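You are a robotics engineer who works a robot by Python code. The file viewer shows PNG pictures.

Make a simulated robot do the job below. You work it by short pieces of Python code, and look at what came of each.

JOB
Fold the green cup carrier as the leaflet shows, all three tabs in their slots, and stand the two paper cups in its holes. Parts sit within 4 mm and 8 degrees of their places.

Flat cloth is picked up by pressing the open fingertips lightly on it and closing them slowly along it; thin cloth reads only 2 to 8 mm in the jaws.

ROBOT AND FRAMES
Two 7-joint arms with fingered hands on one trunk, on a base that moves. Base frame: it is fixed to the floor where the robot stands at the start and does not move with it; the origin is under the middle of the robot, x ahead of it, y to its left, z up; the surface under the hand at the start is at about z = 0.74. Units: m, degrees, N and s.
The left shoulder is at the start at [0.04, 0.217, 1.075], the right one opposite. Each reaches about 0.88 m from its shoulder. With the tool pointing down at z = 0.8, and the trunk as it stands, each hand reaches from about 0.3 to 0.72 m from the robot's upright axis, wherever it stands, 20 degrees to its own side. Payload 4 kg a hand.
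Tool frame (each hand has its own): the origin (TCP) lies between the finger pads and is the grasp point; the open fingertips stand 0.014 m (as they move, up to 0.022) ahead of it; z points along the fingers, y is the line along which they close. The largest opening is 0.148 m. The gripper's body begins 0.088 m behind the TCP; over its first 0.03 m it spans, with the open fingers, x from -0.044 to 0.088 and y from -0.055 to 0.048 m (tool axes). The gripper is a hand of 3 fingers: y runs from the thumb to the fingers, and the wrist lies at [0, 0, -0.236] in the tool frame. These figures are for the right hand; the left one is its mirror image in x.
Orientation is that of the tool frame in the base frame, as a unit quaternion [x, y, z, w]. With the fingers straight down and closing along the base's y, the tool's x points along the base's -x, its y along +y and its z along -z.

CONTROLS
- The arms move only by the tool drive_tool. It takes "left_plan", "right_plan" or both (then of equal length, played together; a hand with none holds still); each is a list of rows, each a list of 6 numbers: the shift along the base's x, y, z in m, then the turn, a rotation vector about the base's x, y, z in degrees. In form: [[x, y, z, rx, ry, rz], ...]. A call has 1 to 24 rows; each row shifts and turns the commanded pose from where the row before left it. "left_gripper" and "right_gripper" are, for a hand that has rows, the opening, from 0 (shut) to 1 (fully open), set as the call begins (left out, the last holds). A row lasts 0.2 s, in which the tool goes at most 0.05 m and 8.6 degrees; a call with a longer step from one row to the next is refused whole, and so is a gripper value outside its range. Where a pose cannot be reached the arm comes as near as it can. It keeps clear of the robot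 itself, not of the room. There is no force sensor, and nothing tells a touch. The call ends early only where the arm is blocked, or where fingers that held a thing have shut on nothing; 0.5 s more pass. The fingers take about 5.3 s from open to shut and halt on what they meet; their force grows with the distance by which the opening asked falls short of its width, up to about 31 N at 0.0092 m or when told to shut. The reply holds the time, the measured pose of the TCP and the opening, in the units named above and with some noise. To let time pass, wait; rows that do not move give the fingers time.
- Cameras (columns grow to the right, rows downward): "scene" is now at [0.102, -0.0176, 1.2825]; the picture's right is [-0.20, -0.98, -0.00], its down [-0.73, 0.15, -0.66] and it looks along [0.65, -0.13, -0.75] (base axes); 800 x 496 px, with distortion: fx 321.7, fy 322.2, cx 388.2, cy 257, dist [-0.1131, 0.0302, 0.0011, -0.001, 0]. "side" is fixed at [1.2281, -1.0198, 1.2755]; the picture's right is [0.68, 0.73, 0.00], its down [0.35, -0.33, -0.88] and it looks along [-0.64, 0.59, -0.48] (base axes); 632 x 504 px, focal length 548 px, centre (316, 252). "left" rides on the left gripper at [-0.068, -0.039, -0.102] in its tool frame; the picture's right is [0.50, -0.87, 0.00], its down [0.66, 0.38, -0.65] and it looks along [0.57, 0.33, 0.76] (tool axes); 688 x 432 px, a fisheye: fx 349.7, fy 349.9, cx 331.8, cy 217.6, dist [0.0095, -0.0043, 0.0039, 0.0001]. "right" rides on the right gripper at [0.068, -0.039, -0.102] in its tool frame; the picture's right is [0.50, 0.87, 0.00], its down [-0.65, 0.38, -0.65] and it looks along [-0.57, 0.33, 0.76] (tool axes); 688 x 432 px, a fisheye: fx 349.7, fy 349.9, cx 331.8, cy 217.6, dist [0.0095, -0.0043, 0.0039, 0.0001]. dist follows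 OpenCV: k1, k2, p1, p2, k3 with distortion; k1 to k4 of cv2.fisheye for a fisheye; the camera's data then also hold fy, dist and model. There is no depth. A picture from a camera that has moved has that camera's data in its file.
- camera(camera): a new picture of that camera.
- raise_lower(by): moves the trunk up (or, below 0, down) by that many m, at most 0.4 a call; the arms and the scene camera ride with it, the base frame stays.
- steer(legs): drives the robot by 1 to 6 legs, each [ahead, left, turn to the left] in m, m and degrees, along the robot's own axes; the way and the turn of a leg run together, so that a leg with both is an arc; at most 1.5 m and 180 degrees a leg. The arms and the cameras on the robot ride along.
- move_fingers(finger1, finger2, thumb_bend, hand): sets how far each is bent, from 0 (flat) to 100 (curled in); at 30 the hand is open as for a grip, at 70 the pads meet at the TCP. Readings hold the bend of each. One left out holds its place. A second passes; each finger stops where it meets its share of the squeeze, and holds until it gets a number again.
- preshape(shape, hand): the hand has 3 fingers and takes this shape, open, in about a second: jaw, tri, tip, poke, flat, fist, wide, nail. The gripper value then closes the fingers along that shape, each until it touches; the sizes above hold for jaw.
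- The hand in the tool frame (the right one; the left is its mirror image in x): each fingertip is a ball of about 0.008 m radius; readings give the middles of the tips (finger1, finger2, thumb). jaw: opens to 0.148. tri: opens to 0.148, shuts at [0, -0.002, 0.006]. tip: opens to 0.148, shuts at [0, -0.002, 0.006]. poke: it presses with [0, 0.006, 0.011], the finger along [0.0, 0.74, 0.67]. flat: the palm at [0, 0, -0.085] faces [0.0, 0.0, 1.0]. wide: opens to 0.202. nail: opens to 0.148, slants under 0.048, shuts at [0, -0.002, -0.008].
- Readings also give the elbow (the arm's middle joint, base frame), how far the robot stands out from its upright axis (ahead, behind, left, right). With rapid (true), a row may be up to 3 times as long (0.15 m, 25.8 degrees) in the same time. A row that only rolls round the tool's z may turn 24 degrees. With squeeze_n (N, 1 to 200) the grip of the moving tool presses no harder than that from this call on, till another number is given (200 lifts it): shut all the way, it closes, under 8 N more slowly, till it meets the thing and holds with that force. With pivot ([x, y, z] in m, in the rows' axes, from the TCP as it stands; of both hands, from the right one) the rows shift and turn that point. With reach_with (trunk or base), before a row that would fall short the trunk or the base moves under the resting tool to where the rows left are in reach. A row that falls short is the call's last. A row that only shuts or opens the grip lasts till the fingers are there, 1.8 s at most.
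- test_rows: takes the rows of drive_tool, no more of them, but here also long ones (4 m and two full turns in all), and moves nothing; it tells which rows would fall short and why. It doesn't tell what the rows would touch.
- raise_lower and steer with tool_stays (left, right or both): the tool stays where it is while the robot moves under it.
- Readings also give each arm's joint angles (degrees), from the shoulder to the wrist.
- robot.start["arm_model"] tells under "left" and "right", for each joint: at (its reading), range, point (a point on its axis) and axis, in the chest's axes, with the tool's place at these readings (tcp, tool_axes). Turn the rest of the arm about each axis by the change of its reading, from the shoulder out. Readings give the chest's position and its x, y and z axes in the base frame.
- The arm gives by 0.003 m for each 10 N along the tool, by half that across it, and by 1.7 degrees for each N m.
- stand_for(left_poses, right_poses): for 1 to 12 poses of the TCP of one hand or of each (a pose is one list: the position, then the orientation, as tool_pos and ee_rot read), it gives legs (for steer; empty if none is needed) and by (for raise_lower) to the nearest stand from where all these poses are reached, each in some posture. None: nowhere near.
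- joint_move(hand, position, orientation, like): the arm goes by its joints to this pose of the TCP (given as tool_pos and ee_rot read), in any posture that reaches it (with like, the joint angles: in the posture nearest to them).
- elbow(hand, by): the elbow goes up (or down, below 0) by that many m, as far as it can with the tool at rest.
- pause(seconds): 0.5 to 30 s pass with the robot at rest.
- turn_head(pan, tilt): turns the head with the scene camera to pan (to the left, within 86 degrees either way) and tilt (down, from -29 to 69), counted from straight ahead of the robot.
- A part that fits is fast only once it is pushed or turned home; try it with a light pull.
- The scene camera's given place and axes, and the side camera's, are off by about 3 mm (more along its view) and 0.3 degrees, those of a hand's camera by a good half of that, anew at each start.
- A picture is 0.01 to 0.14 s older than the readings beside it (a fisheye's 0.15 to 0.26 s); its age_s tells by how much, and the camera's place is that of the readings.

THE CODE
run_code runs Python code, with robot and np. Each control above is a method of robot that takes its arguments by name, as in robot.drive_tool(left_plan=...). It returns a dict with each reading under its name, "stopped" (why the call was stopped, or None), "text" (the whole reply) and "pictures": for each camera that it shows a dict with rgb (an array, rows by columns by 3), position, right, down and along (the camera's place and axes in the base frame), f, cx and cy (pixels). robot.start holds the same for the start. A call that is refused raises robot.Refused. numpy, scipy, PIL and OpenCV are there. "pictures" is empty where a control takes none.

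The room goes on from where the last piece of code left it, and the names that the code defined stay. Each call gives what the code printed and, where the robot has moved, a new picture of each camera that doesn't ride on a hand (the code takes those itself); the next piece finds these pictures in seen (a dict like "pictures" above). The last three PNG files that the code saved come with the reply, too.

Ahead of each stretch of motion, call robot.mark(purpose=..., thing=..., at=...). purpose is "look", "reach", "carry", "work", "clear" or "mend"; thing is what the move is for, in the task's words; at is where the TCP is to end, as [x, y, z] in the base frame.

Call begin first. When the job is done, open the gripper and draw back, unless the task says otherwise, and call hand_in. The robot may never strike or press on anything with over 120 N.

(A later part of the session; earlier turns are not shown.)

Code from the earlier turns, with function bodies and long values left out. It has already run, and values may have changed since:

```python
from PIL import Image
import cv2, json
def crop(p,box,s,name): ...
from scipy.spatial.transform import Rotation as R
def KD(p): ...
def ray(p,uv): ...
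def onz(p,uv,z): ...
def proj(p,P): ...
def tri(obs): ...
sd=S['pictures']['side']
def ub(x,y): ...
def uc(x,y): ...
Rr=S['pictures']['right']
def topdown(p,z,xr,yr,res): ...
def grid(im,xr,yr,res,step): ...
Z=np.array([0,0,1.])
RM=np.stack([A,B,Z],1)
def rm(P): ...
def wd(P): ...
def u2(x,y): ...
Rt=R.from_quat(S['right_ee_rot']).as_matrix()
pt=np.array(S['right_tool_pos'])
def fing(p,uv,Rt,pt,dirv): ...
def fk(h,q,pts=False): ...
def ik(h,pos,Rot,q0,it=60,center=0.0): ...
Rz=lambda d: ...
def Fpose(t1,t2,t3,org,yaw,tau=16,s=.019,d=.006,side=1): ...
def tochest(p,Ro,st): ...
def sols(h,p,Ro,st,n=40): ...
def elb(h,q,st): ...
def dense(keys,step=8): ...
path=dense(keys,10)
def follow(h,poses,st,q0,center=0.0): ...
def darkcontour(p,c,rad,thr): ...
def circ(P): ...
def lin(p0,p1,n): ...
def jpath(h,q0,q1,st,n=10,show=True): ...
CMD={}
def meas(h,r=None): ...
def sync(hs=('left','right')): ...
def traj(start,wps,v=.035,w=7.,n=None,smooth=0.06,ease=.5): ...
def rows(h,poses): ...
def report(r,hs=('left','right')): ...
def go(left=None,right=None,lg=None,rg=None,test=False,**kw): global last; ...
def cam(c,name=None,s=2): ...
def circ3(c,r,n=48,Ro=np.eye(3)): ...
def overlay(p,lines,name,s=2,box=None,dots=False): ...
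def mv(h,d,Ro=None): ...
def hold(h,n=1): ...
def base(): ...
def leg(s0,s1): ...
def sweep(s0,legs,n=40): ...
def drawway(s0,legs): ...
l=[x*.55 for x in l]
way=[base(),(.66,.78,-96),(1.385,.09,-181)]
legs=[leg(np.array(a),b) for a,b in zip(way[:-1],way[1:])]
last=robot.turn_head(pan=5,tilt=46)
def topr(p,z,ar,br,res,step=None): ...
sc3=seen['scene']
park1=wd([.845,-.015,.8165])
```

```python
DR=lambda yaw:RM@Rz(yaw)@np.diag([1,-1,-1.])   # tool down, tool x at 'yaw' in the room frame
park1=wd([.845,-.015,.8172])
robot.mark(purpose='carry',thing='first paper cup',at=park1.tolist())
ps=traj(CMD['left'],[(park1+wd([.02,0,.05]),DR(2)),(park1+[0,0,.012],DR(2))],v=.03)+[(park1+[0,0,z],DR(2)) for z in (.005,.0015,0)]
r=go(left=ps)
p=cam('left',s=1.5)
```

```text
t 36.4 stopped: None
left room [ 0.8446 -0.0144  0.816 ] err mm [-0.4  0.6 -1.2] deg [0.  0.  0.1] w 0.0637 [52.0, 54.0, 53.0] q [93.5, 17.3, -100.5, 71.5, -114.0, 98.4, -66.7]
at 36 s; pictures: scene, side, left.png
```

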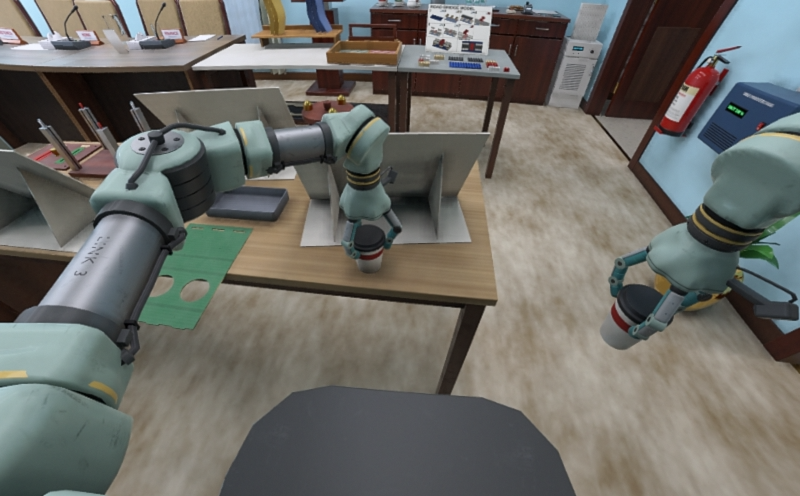

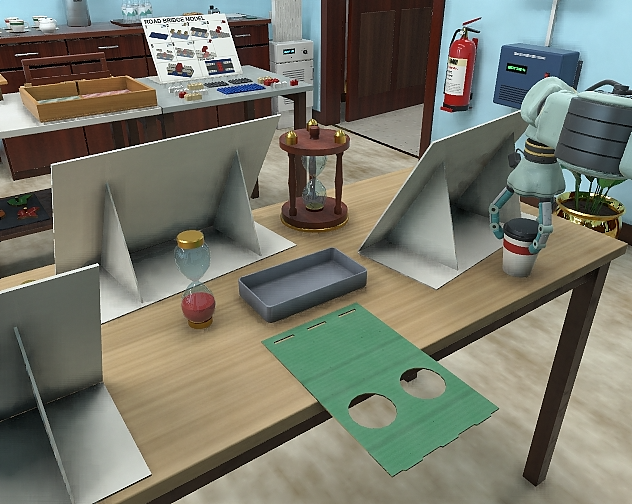

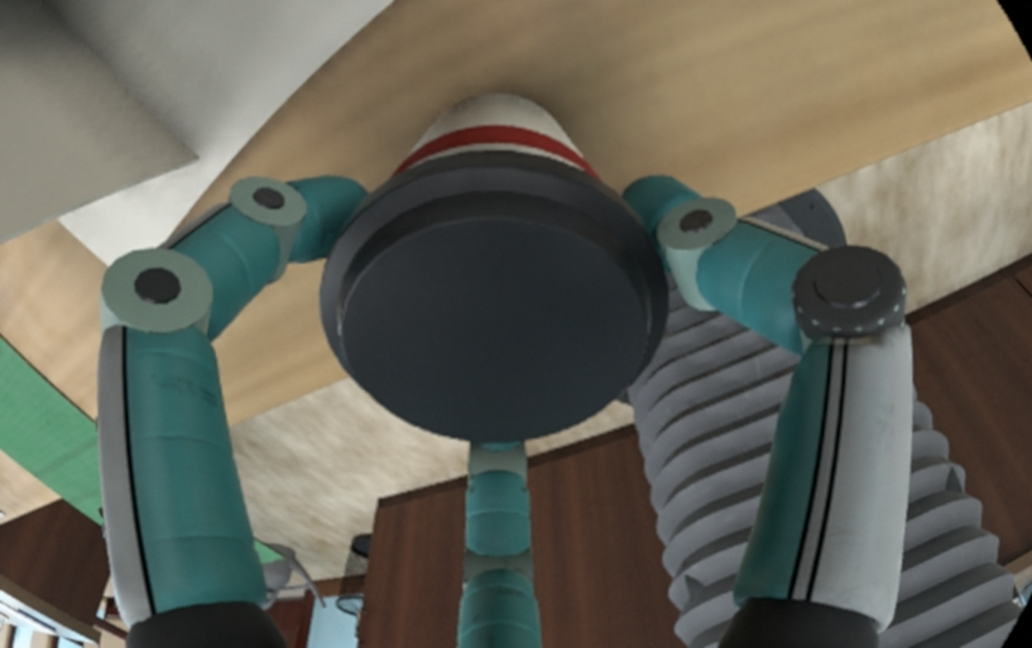

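```python
robot.mark(purpose='clear',thing='first paper cup',at=wd([.94,-.11,.88]).tolist())
r=go(left=hold('left'),lg=.7)
ps=traj(CMD['left'],[(park1+[0,0,.05],DR(2))],n=3)
ps+=traj(ps[-1],[(wd([.90,-.05,.885]),DR(30)),(wd([.94,-.11,.88]),DR(130))],w=8,ease=.1)
r=go(left=ps,lg=1)
robot.mark(purpose='carry',thing='second paper cup',at=wd([.845,.105,.816]).tolist())
b0=base();l=leg(b0,(1.40,-.395,180));print(l)
last=robot.steer(legs=[l]);print(last['stopped'],base());sync();report(last);print(last['chest position'],last['chest axes'])
park2=wd([.845,.11,.816])
go(right=[(park2+[0,0,.06],CMD['right'][1]),(park2,CMD['right'][1])],test=True)
```

```text
t 37.8 stopped: None
left room [ 0.8457 -0.0134  0.8162] err mm [ 0.7  1.6 -1. ] deg [0.  0.  0.1] w 0.1012 [42.0, 42.0, 43.0] q [93.4, 17.3, -100.5, 71.3, -114.1, 98.3, -66.7]
t 42.3 stopped: None
left room [ 0.9399 -0.1115  0.8776] err mm [-0.1 -1.5 -2.4] deg [-0.2 -0.3 -0.2] w 0.1476 [30.0, 30.0, 30.0] q [91.4, 38.9, -84.0, 101.4, -128.1, 119.3, 60.0]
[0.041912686489414236, 0.4984536735961505, -2.0999999999999943]
None [  1.4002  -0.3928 179.3   ]
t 45.3 stopped: None
left room [ 0.8957 -0.5791  0.8789] err mm [0. 0. 0.] deg [0. 0. 0.] w 0.1476 [30.0, 30.0, 30.0] q [91.4, 38.9, -83.9, 101.4, -128.1, 119.3, 59.9]
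right room [ 1.0145 -0.0413  0.9123] err mm [0. 0. 0.] deg [0. 0. 0.] w 0.0639 [52.0, 53.0, 53.0] q [-26.6, 131.8, 16.5, 122.1, -83.1, 68.8, 112.0]
[1.3273, -0.5747, 1.0728] [[-0.9894, 0.145, -0.004], [-0.1451, -0.9894, 0.0019], [-0.0037, 0.0024, 1.0]]
every row is in reach
right fingertips at the last pose, as now bent (base frame): [[0.884, -0.032, 0.81], [0.816, -0.022, 0.81], [0.858, 0.032, 0.811]]
at 45 s; pictures: scene, side
```

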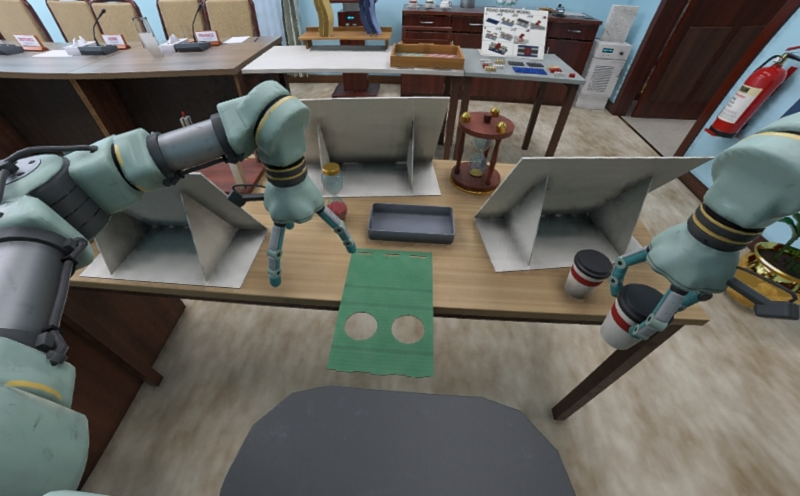

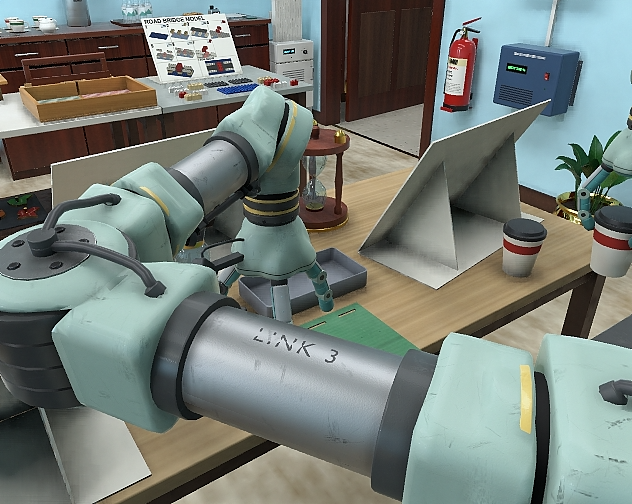

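```python
Rr2=DR(-0.7)
ps=traj(CMD['right'],[(park2+wd([.04,0,.08]),Rr2),(park2+[0,0,.045],Rr2),(park2+[0,0,.012],Rr2)],v=.03)+[(park2+[0,0,z],Rr2) for z in (.005,.0015,0)]
r=go(right=ps)
p=cam('right',s=1.5)
pl=cam('left',s=2)
```

```text
t 49.3 stopped: None
right room [0.8471 0.1098 0.8192] err mm [ 2.1 -0.2  3.2] deg [0.2 0.1 0.1] w 0.0639 [52.0, 53.0, 53.0] q [-63.5, 136.6, 23.9, 63.1, -67.1, 72.3, 66.9]
at 49 s; pictures: scene, side, right.png, left.png
```

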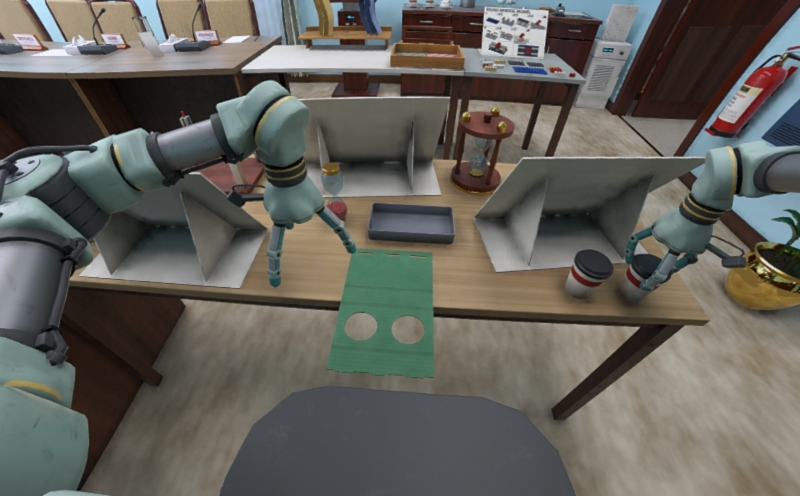

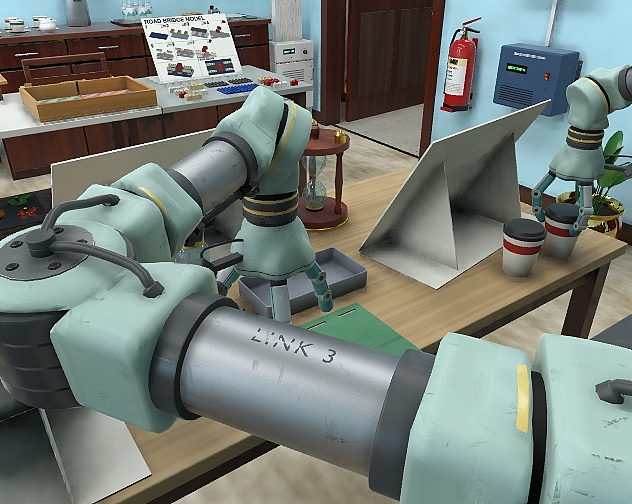

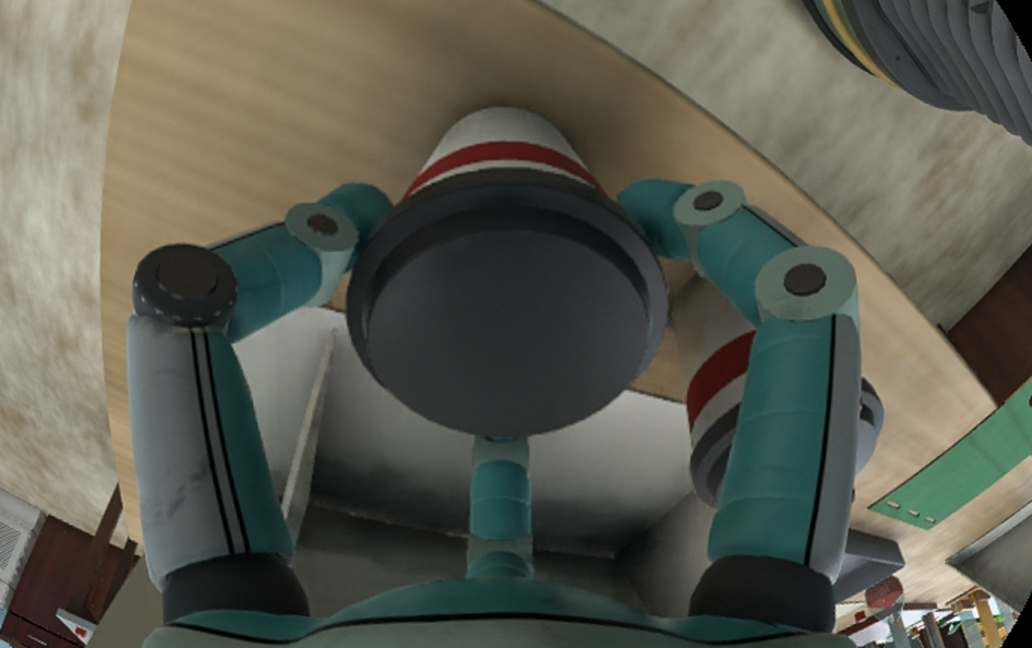

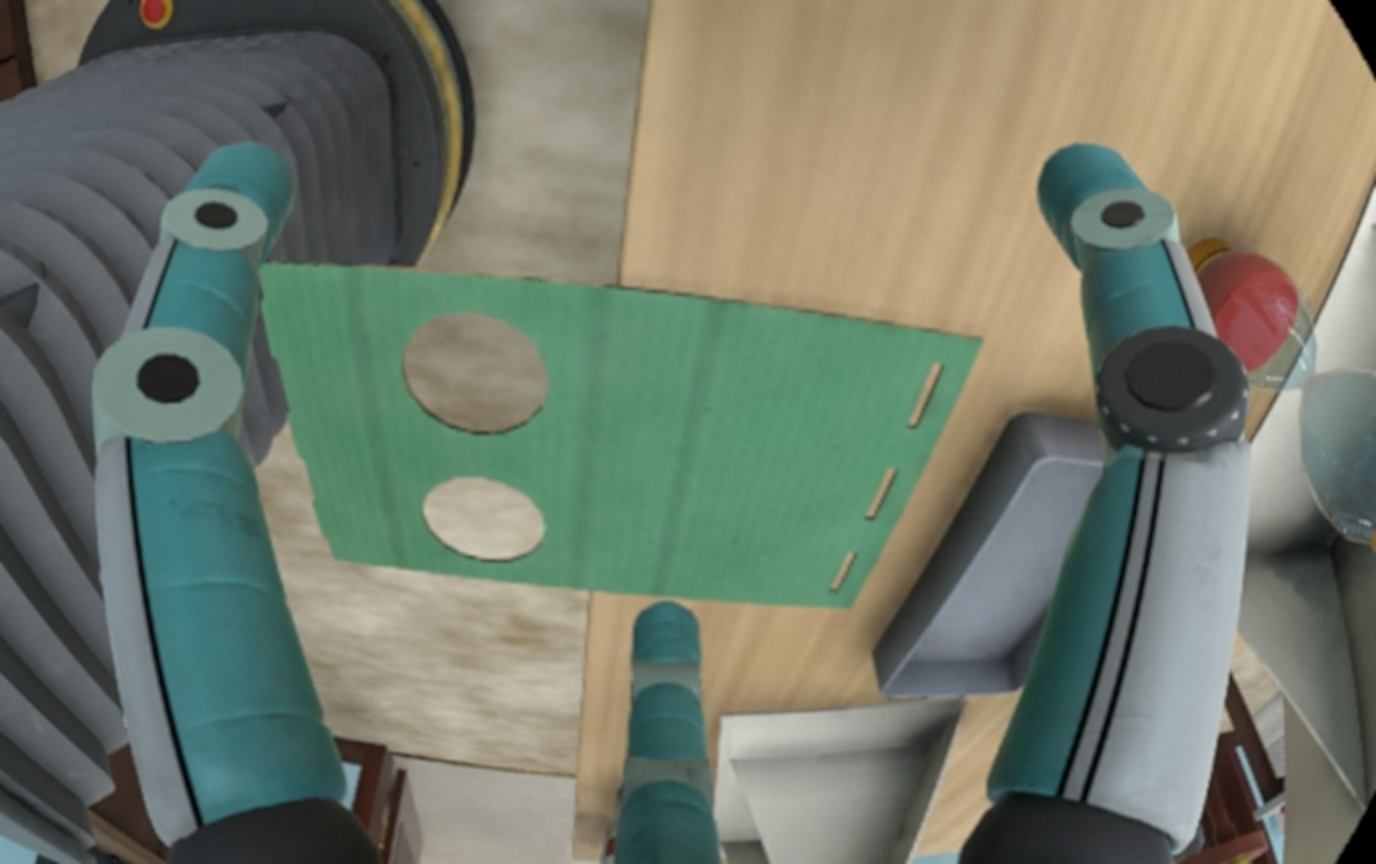

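```python
r=go(right=[mv('right',[0,0,-.0025]),mv('right',[0,0,-.004])])
robot.mark(purpose='clear',thing='second paper cup',at=wd([.97,.10,.90]).tolist())
r=go(right=hold('right'),rg=.68)
ps=traj(CMD['right'],[mv('right',[0,0,.05])],n=3,ease=.3)
ps+=traj(ps[-1],[(wd([.88,.108,.895]),Rr2),(wd([.97,.10,.90]),Rr2)],ease=.1)
r=go(right=ps)
def avgcam(c,n=4):
    ps=[robot.camera(camera=c)['pictures'][c] for i in range(n)]
    p=dict(ps[-1]);p['rgb']=np.mean([q['rgb'] for q in ps],0).round().astype(np.uint8)
    for k in ('position','right','down','along'):p[k]=np.mean([q[k] for q in ps],0)
    return p
pl=avgcam('left');sc4=avgcam('scene')
Image.fromarray(topr(pl,.7415,(.73,1.07),(-.55,-.31),.0003,.02)).save('a.png')
Image.fromarray(np.hstack([topr(q,.7415,(.73,1.07),(-.55,-.31),.0003,.02) for q in (sd,sc4)])).save('b.png')
```

```text
t 50.0 stopped: None
right room [0.8466 0.1095 0.8146] err mm [ 1.6 -0.5  2.6] deg [0.2 0.2 0.1] w 0.0641 [52.0, 53.0, 53.0] q [-63.9, 136.6, 24.0, 63.0, -67.0, 71.8, 67.0]
t 51.4 stopped: None
right room [0.8475 0.1088 0.8128] err mm [ 2.5 -1.2  0.8] deg [0.2 0.1 0.1] w 0.0982 [43.0, 43.0, 45.0] q [-64.1, 136.6, 24.0, 63.2, -67.0, 71.6, 67.2]
t 53.6 stopped: None
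right room [0.971  0.0982 0.901 ] err mm [ 1.  -1.8  1. ] deg [0.2 0.2 0.1] w 0.0983 [43.0, 43.0, 45.0] q [-29.1, 124.6, 9.2, 97.2, -82.2, 76.1, 81.1]
at 54 s; pictures: scene, side, a.png, b.png
```

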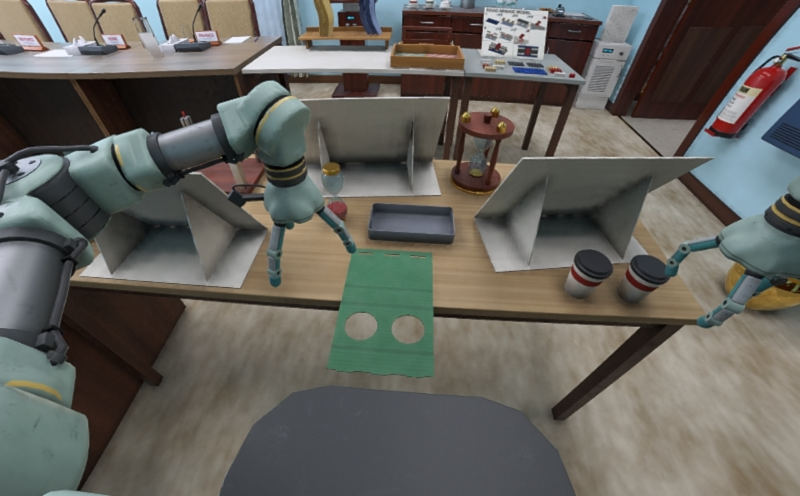

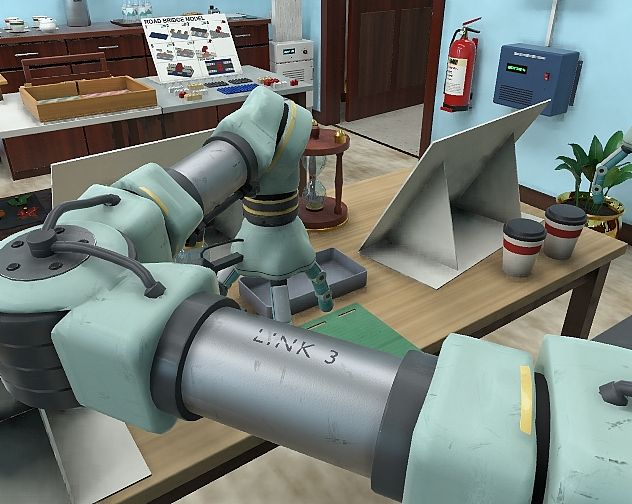

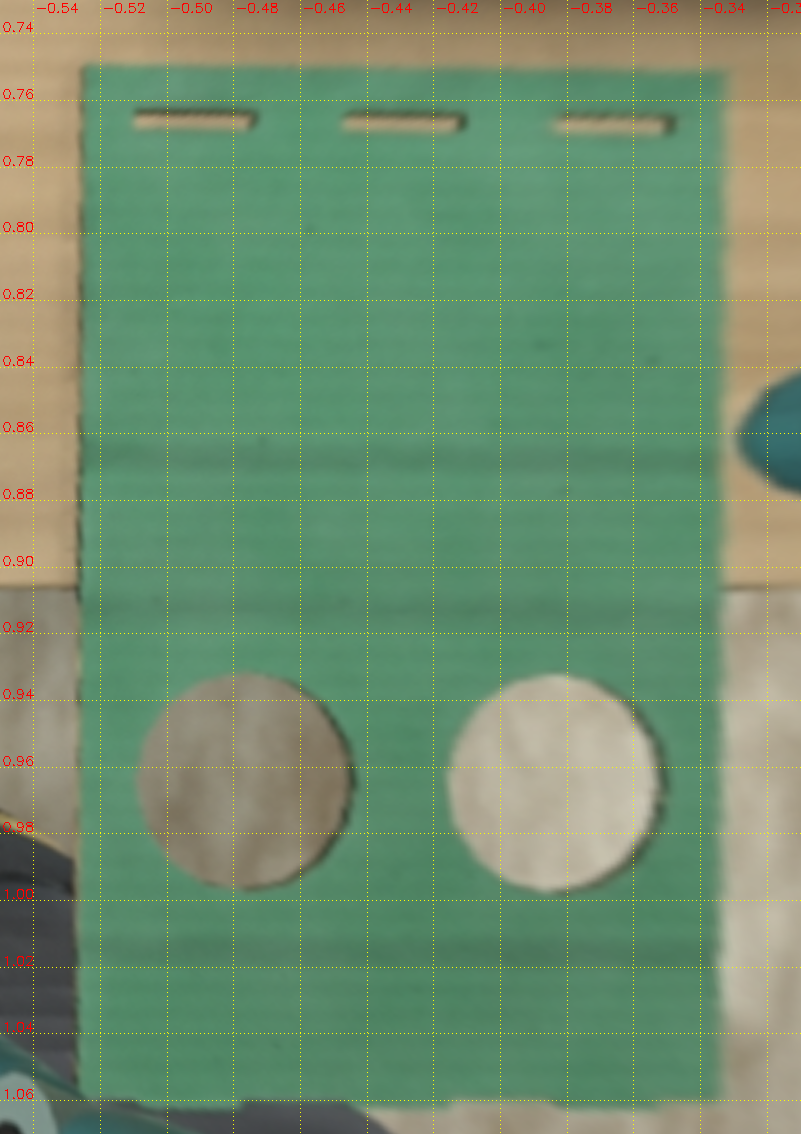

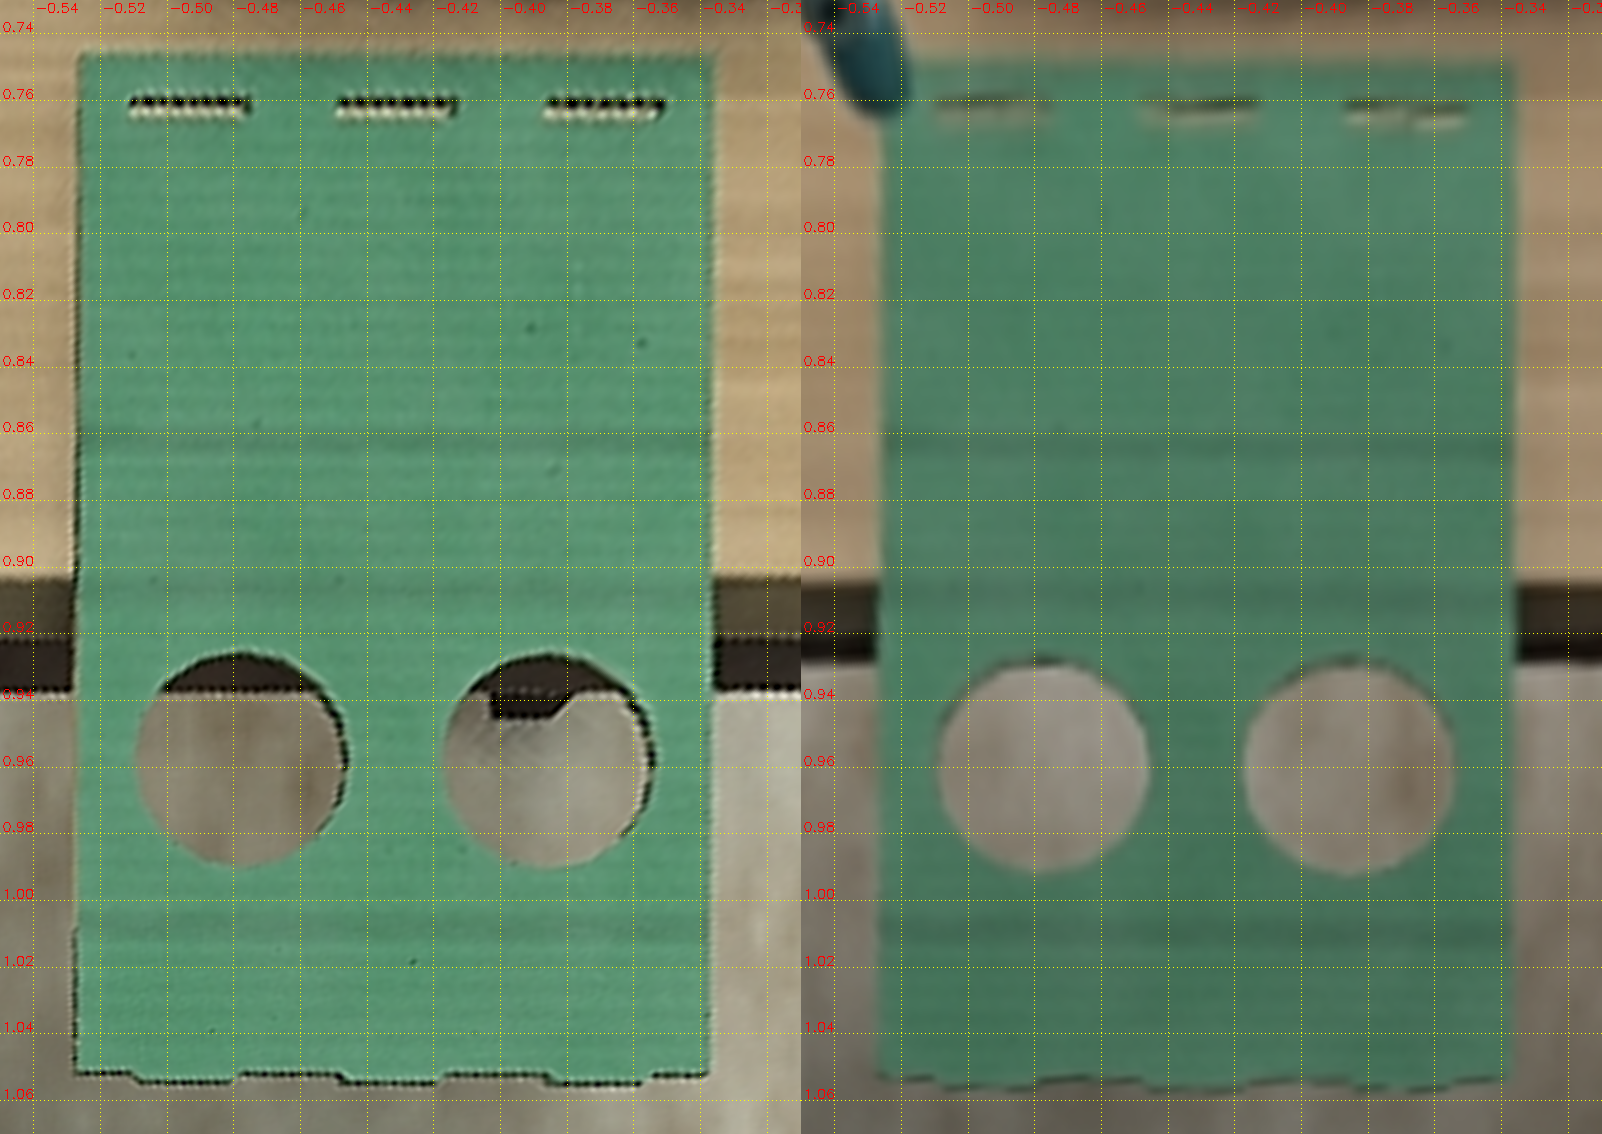

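```python
def fing(p,uv,Rt,pt,dirv,off=.009):
    o=Rt.T@(p['position']-pt);d=ray(p,uv)[0]@Rt;n=np.cross(dirv,Z);n*=np.sign(o@n);X=o+d*(off-o@n)/(d@n);return np.array([X@dirv,X[2]])
f1=np.array([.866,.5,0])
for nm,qs in [('open',[(560,185),(539.5,110.5)]),('.098',[(561.5,185.5),(508,122)]),('.064',[(805/1.5,279/1.5),(707/1.5,200/1.5)])]:
    print(nm,[fing(Rr,q,Rt,pt,f1) for q in qs])
W=.191;L1_,L2_,L3_=.045,.1012,.0435;LS=.1005;LB=.116
CT=np.array([0,-.0028,.006])
U=lambda t:np.array([np.cos(np.radians(t)),0,np.sin(np.radians(t))])
Rx=lambda d:R.from_euler('x',d,degrees=True).as_matrix()
def Fpose(t1,t2,t3,org,yaw,tau=30,s=.0185,d=.011,phi=0,over=0):
    th=t1+t2+t3
    p=L1_*U(t1)+L2_*U(t1+t2)+s*U(th)+np.array([0,W/2-d,0]);th+=over
    z=np.array([0,-1,0])*np.cos(np.radians(tau))+U(th)*np.sin(np.radians(tau))
    y=-U(th+90);x=np.cross(y,z);Ro=Rz(yaw)@np.stack([x,y,z],1)@Rx(-phi)
    return np.array(org)+Rz(yaw)@p-Ro@CT,Ro
def Wp(ps):return wd(ps[0]),RM@ps[1]
org0=np.array([.865,-.4305,.7413])
st=(*rm(last['chest position'])[:2],179.35,1.073)
pin=Fpose(0,0,0,org0,-.2,phi=17);print(pin,pin[0]-.236*pin[1][:,2])
pre=(np.array([1.055,-.27,.81]),pin[1])
q2,e=ik('right',*tochest(*pre,st),[60,45,-97,85,-27,77,-145]);print(q2.round(),e)
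o=jpath('right',last['right_joint angles'],q2,st)
org1=np.array([.887,-.452,.7413]);yaw1=-12
poses=[pin]+[Fpose(*t,org1,yaw1) for t in path]
qs,es=follow('right',poses,st,q2,center=.02)
for t,q,e,ps in list(zip(np.vstack([path[:1],path]),qs,es,poses))[::3]+[(path[-1],qs[-1],es[-1],poses[-1])]:print(t.round(),q.round(),round(e,4),'wrist',ps[0]-.236*ps[1][:,2],'elb',elb('right',q,st))
print('bellows',rm(onz(sc4,[(400,389)],.9)),rm(onz(sc4,[(400,389)],.85)))
```

```text
open [array([ 0.0646, -0.0463]), array([ 0.0754, -0.0155])]
.098 [array([ 0.0649, -0.0466]), array([ 0.0647, -0.0145])]
.064 [array([ 0.0596, -0.0435]), array([ 0.053 , -0.0122])]
(array([ 1.0267, -0.3409,  0.7404]), array([[-0.8678, -0.1453,  0.4753],
       [-0.497 ,  0.2537, -0.8298],
       [ 0.    , -0.9563, -0.2924]])) [ 0.9146 -0.145   0.8094]
[  76.   52. -107.   98.  -43.   77. -133.] 1.6227776193133187e-06
[[ 0.974  0.096  0.906 -0.011  0.005 -1.     1.235  0.122  1.245]
 [ 1.016  0.121  0.889 -0.021 -0.128 -0.992  1.282  0.148  1.223]
 [ 1.049  0.121  0.861 -0.043 -0.288 -0.957  1.318  0.168  1.188]
 [ 1.067  0.097  0.828 -0.064 -0.457 -0.887  1.339  0.182  1.144]
 [ 1.072  0.055  0.798 -0.07  -0.616 -0.785  1.344  0.188  1.097]
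 [ 1.068 -0.     0.778 -0.047 -0.751 -0.659  1.332  0.187  1.052]
 [ 1.059 -0.063  0.77   0.012 -0.849 -0.528  1.305  0.18   1.015]
 [ 1.051 -0.126  0.773  0.106 -0.905 -0.412  1.266  0.166  0.989]
 [ 1.047 -0.185  0.783  0.226 -0.917 -0.328  1.22   0.147  0.978]
 [ 1.049 -0.234  0.797  0.354 -0.89  -0.287  1.171  0.123  0.984]
 [ 1.055 -0.27   0.81   0.475 -0.83  -0.292  1.125  0.096  1.006]]
[0. 0. 0.] [  68.   38. -105.   85.  -41.   73. -135.] 0.0 wrist [ 0.9146 -0.145   0.8094] elb [1.0806 0.0275 0.9533]
[20.  0.  0.] [  50.   39.  -92.   93.  -20.   65. -128.] 0.0 wrist [ 0.9892 -0.1731  0.7536] elb [1.1293 0.0323 0.8809]
[50.  0.  0.] [  51.   40.  -89.   94.   -5.   67. -109.] 0.0 wrist [ 0.9777 -0.1706  0.773 ] elb [1.128  0.0358 0.8864]
[80.  0.  0.] [ 52.  39. -88.  92.  13.  65. -88.] 0.0 wrist [ 0.9583 -0.1665  0.7838] elb [1.1209 0.0331 0.8922]
[90. 19.  0.] [ 53.  39. -88.  90.  31.  58. -70.] 0.0 wrist [ 0.9511 -0.165   0.786 ] elb [1.1167 0.0313 0.8958]
[90. 47.  0.] [ 55.  39. -90.  91.  51.  47. -53.] 0.0 wrist [ 0.9509 -0.1649  0.7875] elb [1.114  0.0318 0.9001]
[90. 68.  8.] [ 56.  40. -91.  93.  73.  33. -39.] 0.0 wrist [ 0.9541 -0.1656  0.8013] elb [1.1127 0.0374 0.909 ]
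[90. 74. 30.] [ 62.  42. -92.  98. 108.  17. -37.] 0.0 wrist [ 0.9496 -0.1647  0.8417] elb [1.1047 0.0472 0.9364]
[90. 79. 53.] [  74.   41. -103.   96.  134.    5.  -22.] 0.0 wrist [ 0.9233 -0.1591  0.8758] elb [1.0807 0.0435 0.9857]
[90. 84. 75.] [  78.   38. -104.   87.  150.  -17.   -0.] 0.0 wrist [ 0.8825 -0.1504  0.8938] elb [1.0656 0.0298 1.0028]
[90. 90. 90.] [  76.   35. -101.   76.  160.  -38.   17.] 0.0 wrist [ 0.8464 -0.1427  0.8888] elb [1.0555 0.0105 0.9925]
[90. 90. 90.] [  76.   35. -101.   76.  160.  -38.   17.] 0.0 wrist [ 0.8464 -0.1427  0.8888] elb [1.0555 0.0105 0.9925]
bellows [[ 1.1419 -0.3951  0.9   ]] [[ 1.1225 -0.3948  0.85  ]]
at 54 s; pictures: none, as the robot has not moved
```

```python
for org1,yaw1,tau in [((.9,-.4305,.7413),0,30),((.9,-.4305,.7413),0,27),((.9,-.41,.7413),0,30),((.895,-.4305,.7413),-3,30),((.9,-.45,.7413),0,30)]:
  for cen in (0,.02,.2):
    poses=[Fpose(0,0,0,org0,0,phi=17,tau=tau)]+[Fpose(*t,org1,yaw1,tau=tau) for t in path]
    qs,es=follow('right',poses,st,q2,center=cen)
    print(org1,yaw1,tau,cen,'err %.4f'%es.max(),qs[-1].round(0),'min',qs.min(0).round(),'max',qs.max(0).round(),'wrist end',poses[-1][0]-.236*poses[-1][1][:,2])
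# finger chain, extrapolated to the shut pinch
k1,k2,tp=np.array([.0646,-.0463]),np.array([.0754,-.0155]),np.array([.082,.006])
print(np.linalg.norm(k2-k1),np.linalg.norm(tp-k2))
for k1,k2,tp in [([.0646,-.0463],[.0754,-.0155],[.082,.006]),([.0649,-.0466],[.0647,-.0145],[.057,.006]),([.0596,-.0435],[.053,-.0122],[.0406,.006])]:
    print([round(np.degrees(np.arctan2(*(np.array(b)-a)))) for a,b in [([.038,-.087],k1),(k1,k2),(k2,tp)]])
```

```text
(0.9, -0.4305, 0.7413) 0 30 0 err 0.0002 [  92.   18. -147.   57.   13.   65.  129.] min [  58.   18. -147.   57.  -41.   42. -151.] max [  97.   38. -102.   86.   72.   93.  129.] wrist end [ 0.796  -0.1364  0.8888]
(0.9, -0.4305, 0.7413) 0 30 0.02 err 0.0002 [  92.   18. -147.   57.   13.   65.  129.] min [  57.   18. -147.   57.  -41.   35. -150.] max [ 97.  39. -98.  86.  61.  92. 129.] wrist end [ 0.796  -0.1364  0.8888]
(0.9, -0.4305, 0.7413) 0 30 0.2 err 0.0000 [  86.   23. -128.   57.   -9.   61.  142.] min [  41.   23. -131.   57.  -48.   19. -144.] max [ 90.  40. -62.  86.  18.  94. 142.] wrist end [ 0.796  -0.1364  0.8888]
(0.9, -0.4305, 0.7413) 0 27 0 err 0.0002 [  90.   18. -147.   56.   14.   68.  125.] min [  56.   18. -147.   56.  -39.   47. -150.] max [  95.   40. -101.   87.   64.   88.  125.] wrist end [ 0.796  -0.1304  0.8777]
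(0.9, -0.4305, 0.7413) 0 27 0.02 err 0.0002 [  90.   18. -147.   56.   14.   68.  126.] min [  55.   18. -147.   56.  -40.   39. -149.] max [ 95.  41. -97.  87.  53.  86. 126.] wrist end [ 0.796  -0.1304  0.8777]
(0.9, -0.4305, 0.7413) 0 27 0.2 err 0.0000 [  83.   24. -122.   56.  -13.   63.  141.] min [  41.   24. -124.   56.  -46.   25. -142.] max [ 86.  40. -63.  87.   9.  88. 141.] wrist end [ 0.796  -0.1304  0.8777]
(0.9, -0.41, 0.7413) 0 30 0 err 0.0002 [  92.   19. -147.   57.   11.   67.  128.] min [  58.   19. -147.   57.  -41.   43. -153.] max [  97.   40. -103.   85.   69.   97.  128.] wrist end [ 0.796  -0.1159  0.8888]
(0.9, -0.41, 0.7413) 0 30 0.02 err 0.0002 [  92.   19. -147.   57.   11.   67.  128.] min [  57.   19. -147.   57.  -41.   38. -152.] max [ 97.  41. -99.  85.  58.  95. 128.] wrist end [ 0.796  -0.1159  0.8888]
(0.9, -0.41, 0.7413) 0 30 0.2 err 0.0000 [  85.   26. -126.   57.  -13.   63.  142.] min [  41.   26. -129.   57.  -48.   21. -146.] max [ 89.  42. -62.  85.  13.  97. 142.] wrist end [ 0.796  -0.1159  0.8888]
(0.895, -0.4305, 0.7413) -3 30 0 err 0.0002 [  93.   19. -147.   62.   16.   60.  129.] min [  56.   19. -147.   62.  -41.   39. -149.] max [  97.   39. -101.   89.   75.   88.  129.] wrist end [ 0.8065 -0.1314  0.8888]
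(0.895, -0.4305, 0.7413) -3 30 0.02 err 0.0002 [  93.   19. -147.   62.   16.   60.  129.] min [  55.   19. -147.   62.  -41.   29. -148.] max [ 97.  40. -96.  89.  66.  87. 129.] wrist end [ 0.8065 -0.1314  0.8888]
(0.895, -0.4305, 0.7413) -3 30 0.2 err 0.0000 [  89.   24. -132.   62.   -1.   56.  140.] min [  40.   24. -135.   62.  -48.   14. -141.] max [ 92.  41. -61.  89.  28.  88. 140.] wrist end [ 0.8065 -0.1314  0.8888]
(0.9, -0.45, 0.7413) 0 30 0 err 0.0002 [  92.   16. -147.   58.   15.   63.  129.] min [  57.   16. -147.   58.  -41.   41. -149.] max [  97.   38. -102.   86.   74.   90.  129.] wrist end [ 0.796  -0.1559  0.8888]
(0.9, -0.45, 0.7413) 0 30 0.02 err 0.0002 [  92.   16. -147.   58.   15.   63.  129.] min [  56.   16. -147.   58.  -41.   32. -148.] max [ 97.  38. -97.  86.  63.  89. 129.] wrist end [ 0.796  -0.1559  0.8888]
(0.9, -0.45, 0.7413) 0 30 0.2 err 0.0000 [  87.   21. -130.   58.   -5.   59.  141.] min [  41.   21. -133.   58.  -48.   16. -142.] max [ 91.  39. -62.  86.  23.  91. 141.] wrist end [ 0.796  -0.1559  0.8888]
0.03263862742212056 0.022490220096744274
[33, 19, 17]
[34, 0, -21]
[26, -12, -34]
at 54 s; pictures: none, as the robot has not moved
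```

```python
TAU,SS,DD=25,.017,.011
pin=Fpose(0,0,0,org0,-.2,phi=14,tau=TAU,s=SS,d=DD)
pre=(np.array([1.035,-.265,.80]),pin[1])
q2,e=ik('right',*tochest(*pre,st),[60,45,-97,85,-27,77,-145]);print(q2.round(),e,pre[0]-.236*pre[1][:,2])
robot.mark(purpose='reach',thing='tab flap of the cup carrier',at=wd(pin[0]).tolist())
r=go(right=traj(CMD['right'],[(wd([1.0,.07,.90]),Rr2)],n=2),rg=.3)
o=jpath('right',last['right_joint angles'],q2,st)
assert o[:,0].max()<1.09 and o[:,2].min()>.75
last=robot.joint_move(hand='right',position=wd(pre[0]).tolist(),orientation=R.from_matrix(RM@pre[1]).as_quat().tolist(),like=q2.tolist())
CMD['right']=Wp(pre);report(last);print(last['chest position'],rm(last['right_elbow']))
pr=cam('right')
```

```text
[  72.   52. -105.   94.  -39.   77. -136.] 0.00018520192700528595 [ 0.9389 -0.0571  0.8571]
t 54.6 stopped: None
right room [1.0007 0.069  0.8996] err mm [ 0.7 -1.  -0.4] deg [0.2 0.2 0.1] w 0.0482 [57.0, 57.0, 57.0] q [-23.3, 123.8, 6.3, 107.6, -85.1, 74.3, 89.7]
[[ 1.003  0.067  0.905 -0.01   0.007 -1.     1.254  0.125  1.252]
 [ 1.037  0.087  0.886 -0.01  -0.142 -0.99   1.296  0.15   1.225]
 [ 1.061  0.085  0.859 -0.025 -0.311 -0.95   1.326  0.17   1.186]
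 [ 1.074  0.064  0.829 -0.042 -0.483 -0.875  1.343  0.182  1.142]
 [ 1.077  0.027  0.803 -0.047 -0.639 -0.768  1.344  0.188  1.095]
 [ 1.071 -0.02   0.785 -0.028 -0.768 -0.64   1.331  0.187  1.051]
 [ 1.061 -0.074  0.775  0.021 -0.861 -0.508  1.304  0.18   1.014]
 [ 1.05  -0.129  0.775  0.098 -0.916 -0.389  1.267  0.166  0.987]
 [ 1.042 -0.181  0.781  0.196 -0.934 -0.3    1.222  0.147  0.974]
 [ 1.038 -0.228  0.79   0.304 -0.92  -0.249  1.175  0.124  0.976]
 [ 1.035 -0.265  0.8    0.407 -0.881 -0.242  1.13   0.096  0.992]]
t 60.3 stopped: None
left room [ 0.8954 -0.5801  0.8785] err mm [-0.3 -0.9 -0.4] deg [ 0.1 -0.1  0. ] w 0.1476 [30.0, 30.0, 30.0] q [91.4, 39.0, -83.9, 101.5, -128.1, 119.3, 60.0]
right room [ 1.0362 -0.2659  0.8012] err mm [ 1.2 -0.9  1.2] deg [-0.2 -0.  -0. ] w 0.0444 [58.0, 58.0, 58.0] q [69.3, 53.2, -99.7, 95.3, -42.2, 76.9, -133.0]
[1.3267, -0.5768, 1.0718] [1.1371 0.1027 0.9819]
at 60 s; pictures: scene, side, right.png
```

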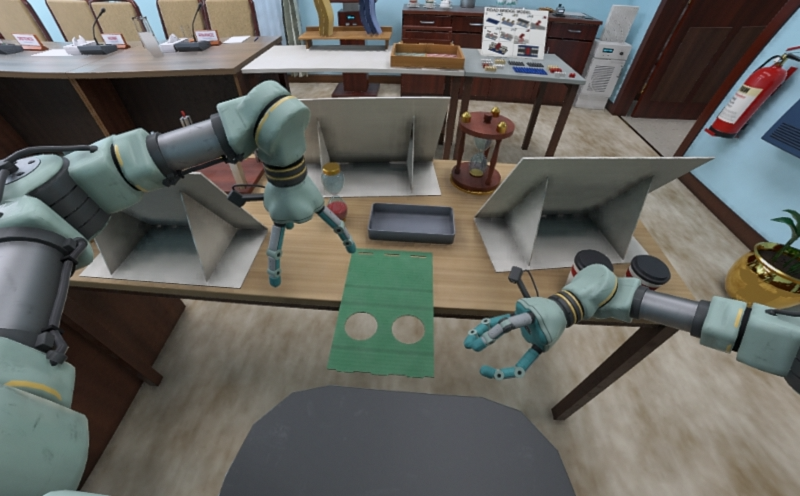

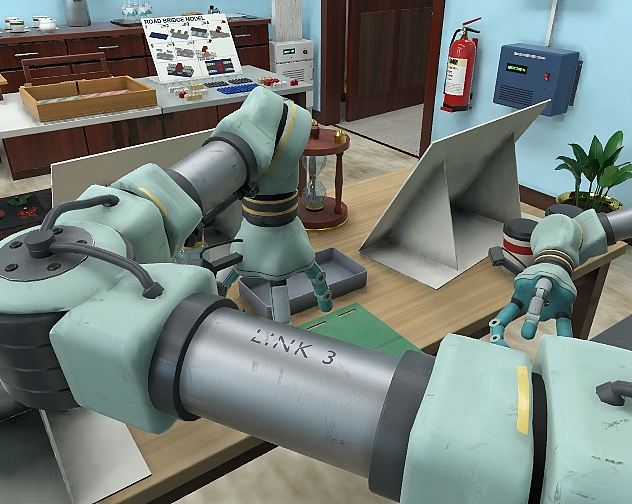

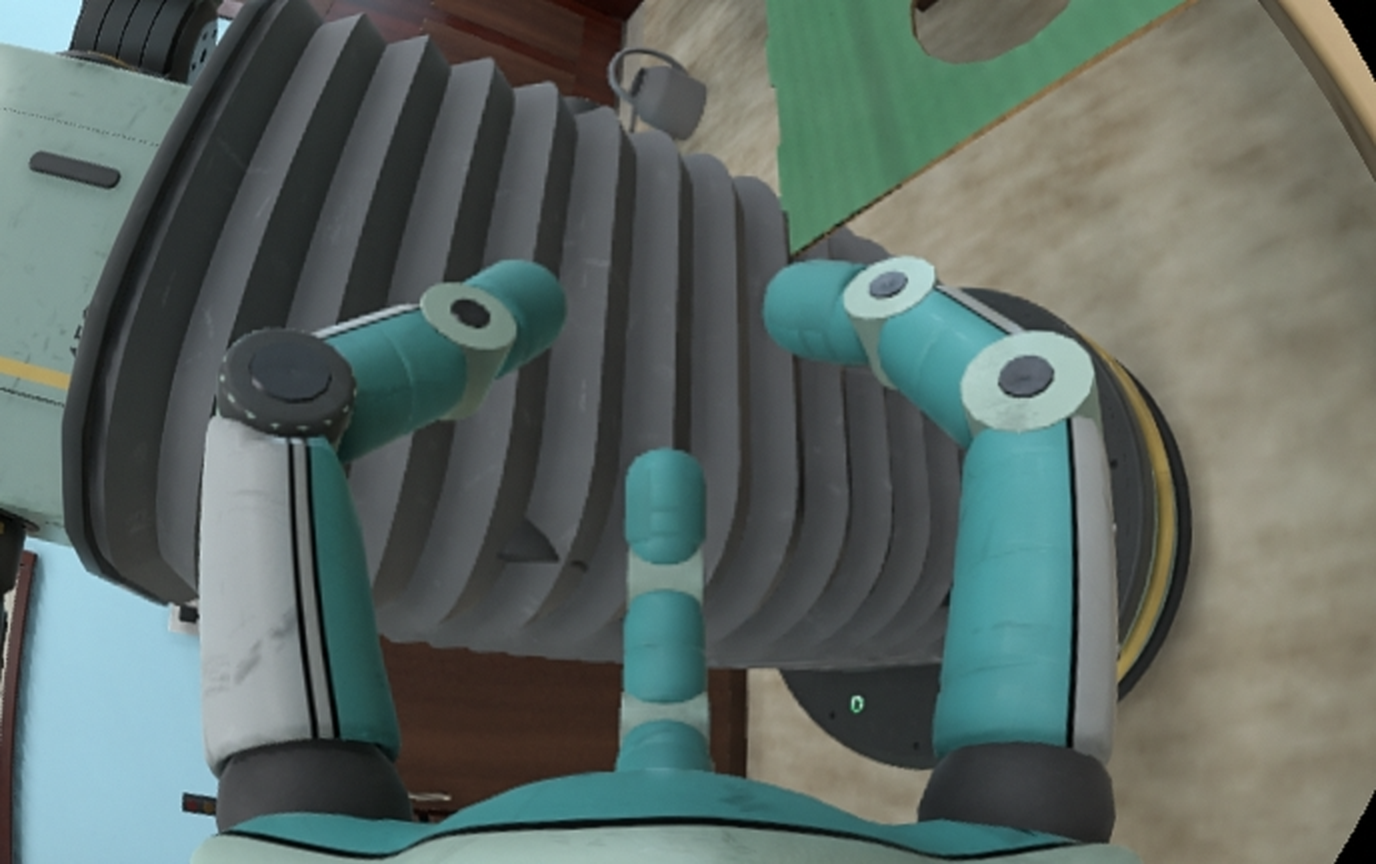

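```python
pl=avgcam('left');pr=avgcam('right');sc4=avgcam('scene')
print('corner',rm(onz(pr,u2(791,255),.7425)),rm(onz(pl,u2(335,559),.7425)),rm(onz(sc4,(434,376.5),.7425)))
x=tri([(pr,u2(791,255)),(pl,u2(335,559))]);print(rm(x[0]),x[1])
prA=pr
keys=np.array([(0,0,0),(90,0,0),(90,58,0),(90,70,28),(90,82,66),(90,85,90),(90,90,90)],float)
phif=lambda th:np.interp(th,[0,45,90,150,200,235,270],[6,1,-4,-7,-3,0,0])
org1=np.array([.897,-.4305,.7413]);yaw1=-.2
FP=lambda t,**k:Fpose(*t,org1,yaw1,**{**dict(tau=TAU,s=SS,d=DD,phi=phif(sum(t))),**k})
def tabdist(P):return np.hypot(np.maximum(P[...,0]-.904,0),np.maximum(P[...,2]-.74,0))
HP={'wrist':([[0,0,-.236]],.047),'palm':([[x,y,z] for x in(-.044,.044) for y in(-.048,.048) for z in(-.088,-.136)],0),'cam':([[.075,-.043,-.11],[.05,-.03,-.16]],.02),
 'k1':([[.035,.02,-.039],[-.035,.02,-.039],[0,-.0405,-.039]],.011),'k2':([[.0225,.013,-.01],[-.0225,.013,-.01],[0,-.026,-.01]],.0095)}
def clear(ps):return {k:round(1000*float((tabdist(ps[0]+np.array(v[0])@ps[1].T)-v[1]).min())) for k,v in HP.items()}
print(clear(pin))
for t in dense(keys,20):print(t.round(),clear(FP(t)))
go(right=[Wp(pin)]+[Wp(FP(t)) for t in dense(keys,16)],test=True)
def blank(t,org,yaw,off=0.):
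    # outlines of the four panels (room frame); off: toward the inner face
    o=np.zeros(3);out=[];Y=np.array([0,1,0.])
    n=U(90)*off
    out.append([n+Y*W/2,n+[-LB,W/2,0],n+[-LB,-W/2,0],n-Y*W/2,n+Y*W/2])
    for c in (-.0623,0,.0623):out.append([n+[-LS+i*.003,c+j*.018,0] for i,j in [(-1,-1),(-1,1),(1,1),(1,-1),(-1,-1)]])
    th=0
    for i,Ln in enumerate((L1_,L2_,L3_)):
        th+=t[i];u=U(th);n=U(th+90)*off;e=o+Ln*u
        out.append([n+o+Y*W/2,n+e+Y*W/2,n+e-Y*W/2,n+o-Y*W/2])
        if i==1:
            for c in (-.0462,.0462):out.append(circ3(n+(o+e)/2+c*Y,.0325,25,np.stack([u,Y,U(th+90)],1)))
        if i==2:
            for c in (-.0623,0,.0623):out.append([n+e+(c+j*.0155)*Y+k*.0025*u for j,k in [(-1,0),(-1,1),(1,1),(1,0)]])
        o=e
    res=[]
    for l in out:
        l=np.array(l,float);l=np.vstack([np.linspace(a,b,8) for a,b in zip(l[:-1],l[1:])]) if len(l)<10 else l
        res.append(wd(l@Rz(yaw).T+org))
    return res
overlay(pr,blank((0,0,0),org0,-.2,.00125),'a.png');overlay(pl,blank((0,0,0),org0,-.2,.00125),'b.png')
```

```text
corner [[ 1.0599 -0.3369  0.7425]] [[ 1.0601 -0.3336  0.7425]] [[ 1.0544 -0.3363  0.7425]]
[ 1.0589 -0.3357  0.7439] [np.float64(0.0002652932758294418), np.float64(0.00026529327582930996)]
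{'wrist': 16, 'palm': 22, 'cam': 49, 'k1': 61, 'k2': 86}
[0. 0. 0.] {'wrist': 13, 'palm': 55, 'cam': 43, 'k1': 94, 'k2': 119}
[18.  0.  0.] {'wrist': 11, 'palm': 65, 'cam': 40, 'k1': 96, 'k2': 121}
[36.  0.  0.] {'wrist': 11, 'palm': 71, 'cam': 38, 'k1': 98, 'k2': 122}
[54.  0.  0.] {'wrist': 12, 'palm': 75, 'cam': 36, 'k1': 100, 'k2': 124}
[72.  0.  0.] {'wrist': 14, 'palm': 73, 'cam': 33, 'k1': 102, 'k2': 126}
[90.  0.  0.] {'wrist': 17, 'palm': 63, 'cam': 26, 'k1': 105, 'k2': 129}
[90. 19.  0.] {'wrist': 24, 'palm': 51, 'cam': 16, 'k1': 109, 'k2': 129}
[90. 39.  0.] {'wrist': 30, 'palm': 40, 'cam': 9, 'k1': 91, 'k2': 110}
[90. 58.  0.] {'wrist': 35, 'palm': 31, 'cam': 4, 'k1': 60, 'k2': 77}
[90. 64. 14.] {'wrist': 52, 'palm': 42, 'cam': 21, 'k1': 47, 'k2': 62}
[90. 70. 28.] {'wrist': 65, 'palm': 40, 'cam': 43, 'k1': 36, 'k2': 48}
[90. 74. 41.] {'wrist': 75, 'palm': 30, 'cam': 65, 'k1': 32, 'k2': 40}
[90. 78. 53.] {'wrist': 82, 'palm': 24, 'cam': 85, 'k1': 30, 'k2': 34}
[90. 82. 66.] {'wrist': 87, 'palm': 22, 'cam': 104, 'k1': 31, 'k2': 30}
[90. 84. 78.] {'wrist': 93, 'palm': 27, 'cam': 120, 'k1': 26, 'k2': 24}
[90. 85. 90.] {'wrist': 93, 'palm': 34, 'cam': 131, 'k1': 17, 'k2': 16}
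[90. 90. 90.] {'wrist': 85, 'palm': 29, 'cam': 125, 'k1': 6, 'k2': 6}
every row is in reach
right fingertips at the last pose, as now bent (base frame): [[0.724, -0.458, 0.793], [0.727, -0.436, 0.746], [0.77, -0.453, 0.769]]
at 60 s; pictures: scene, side, a.png, b.png
```

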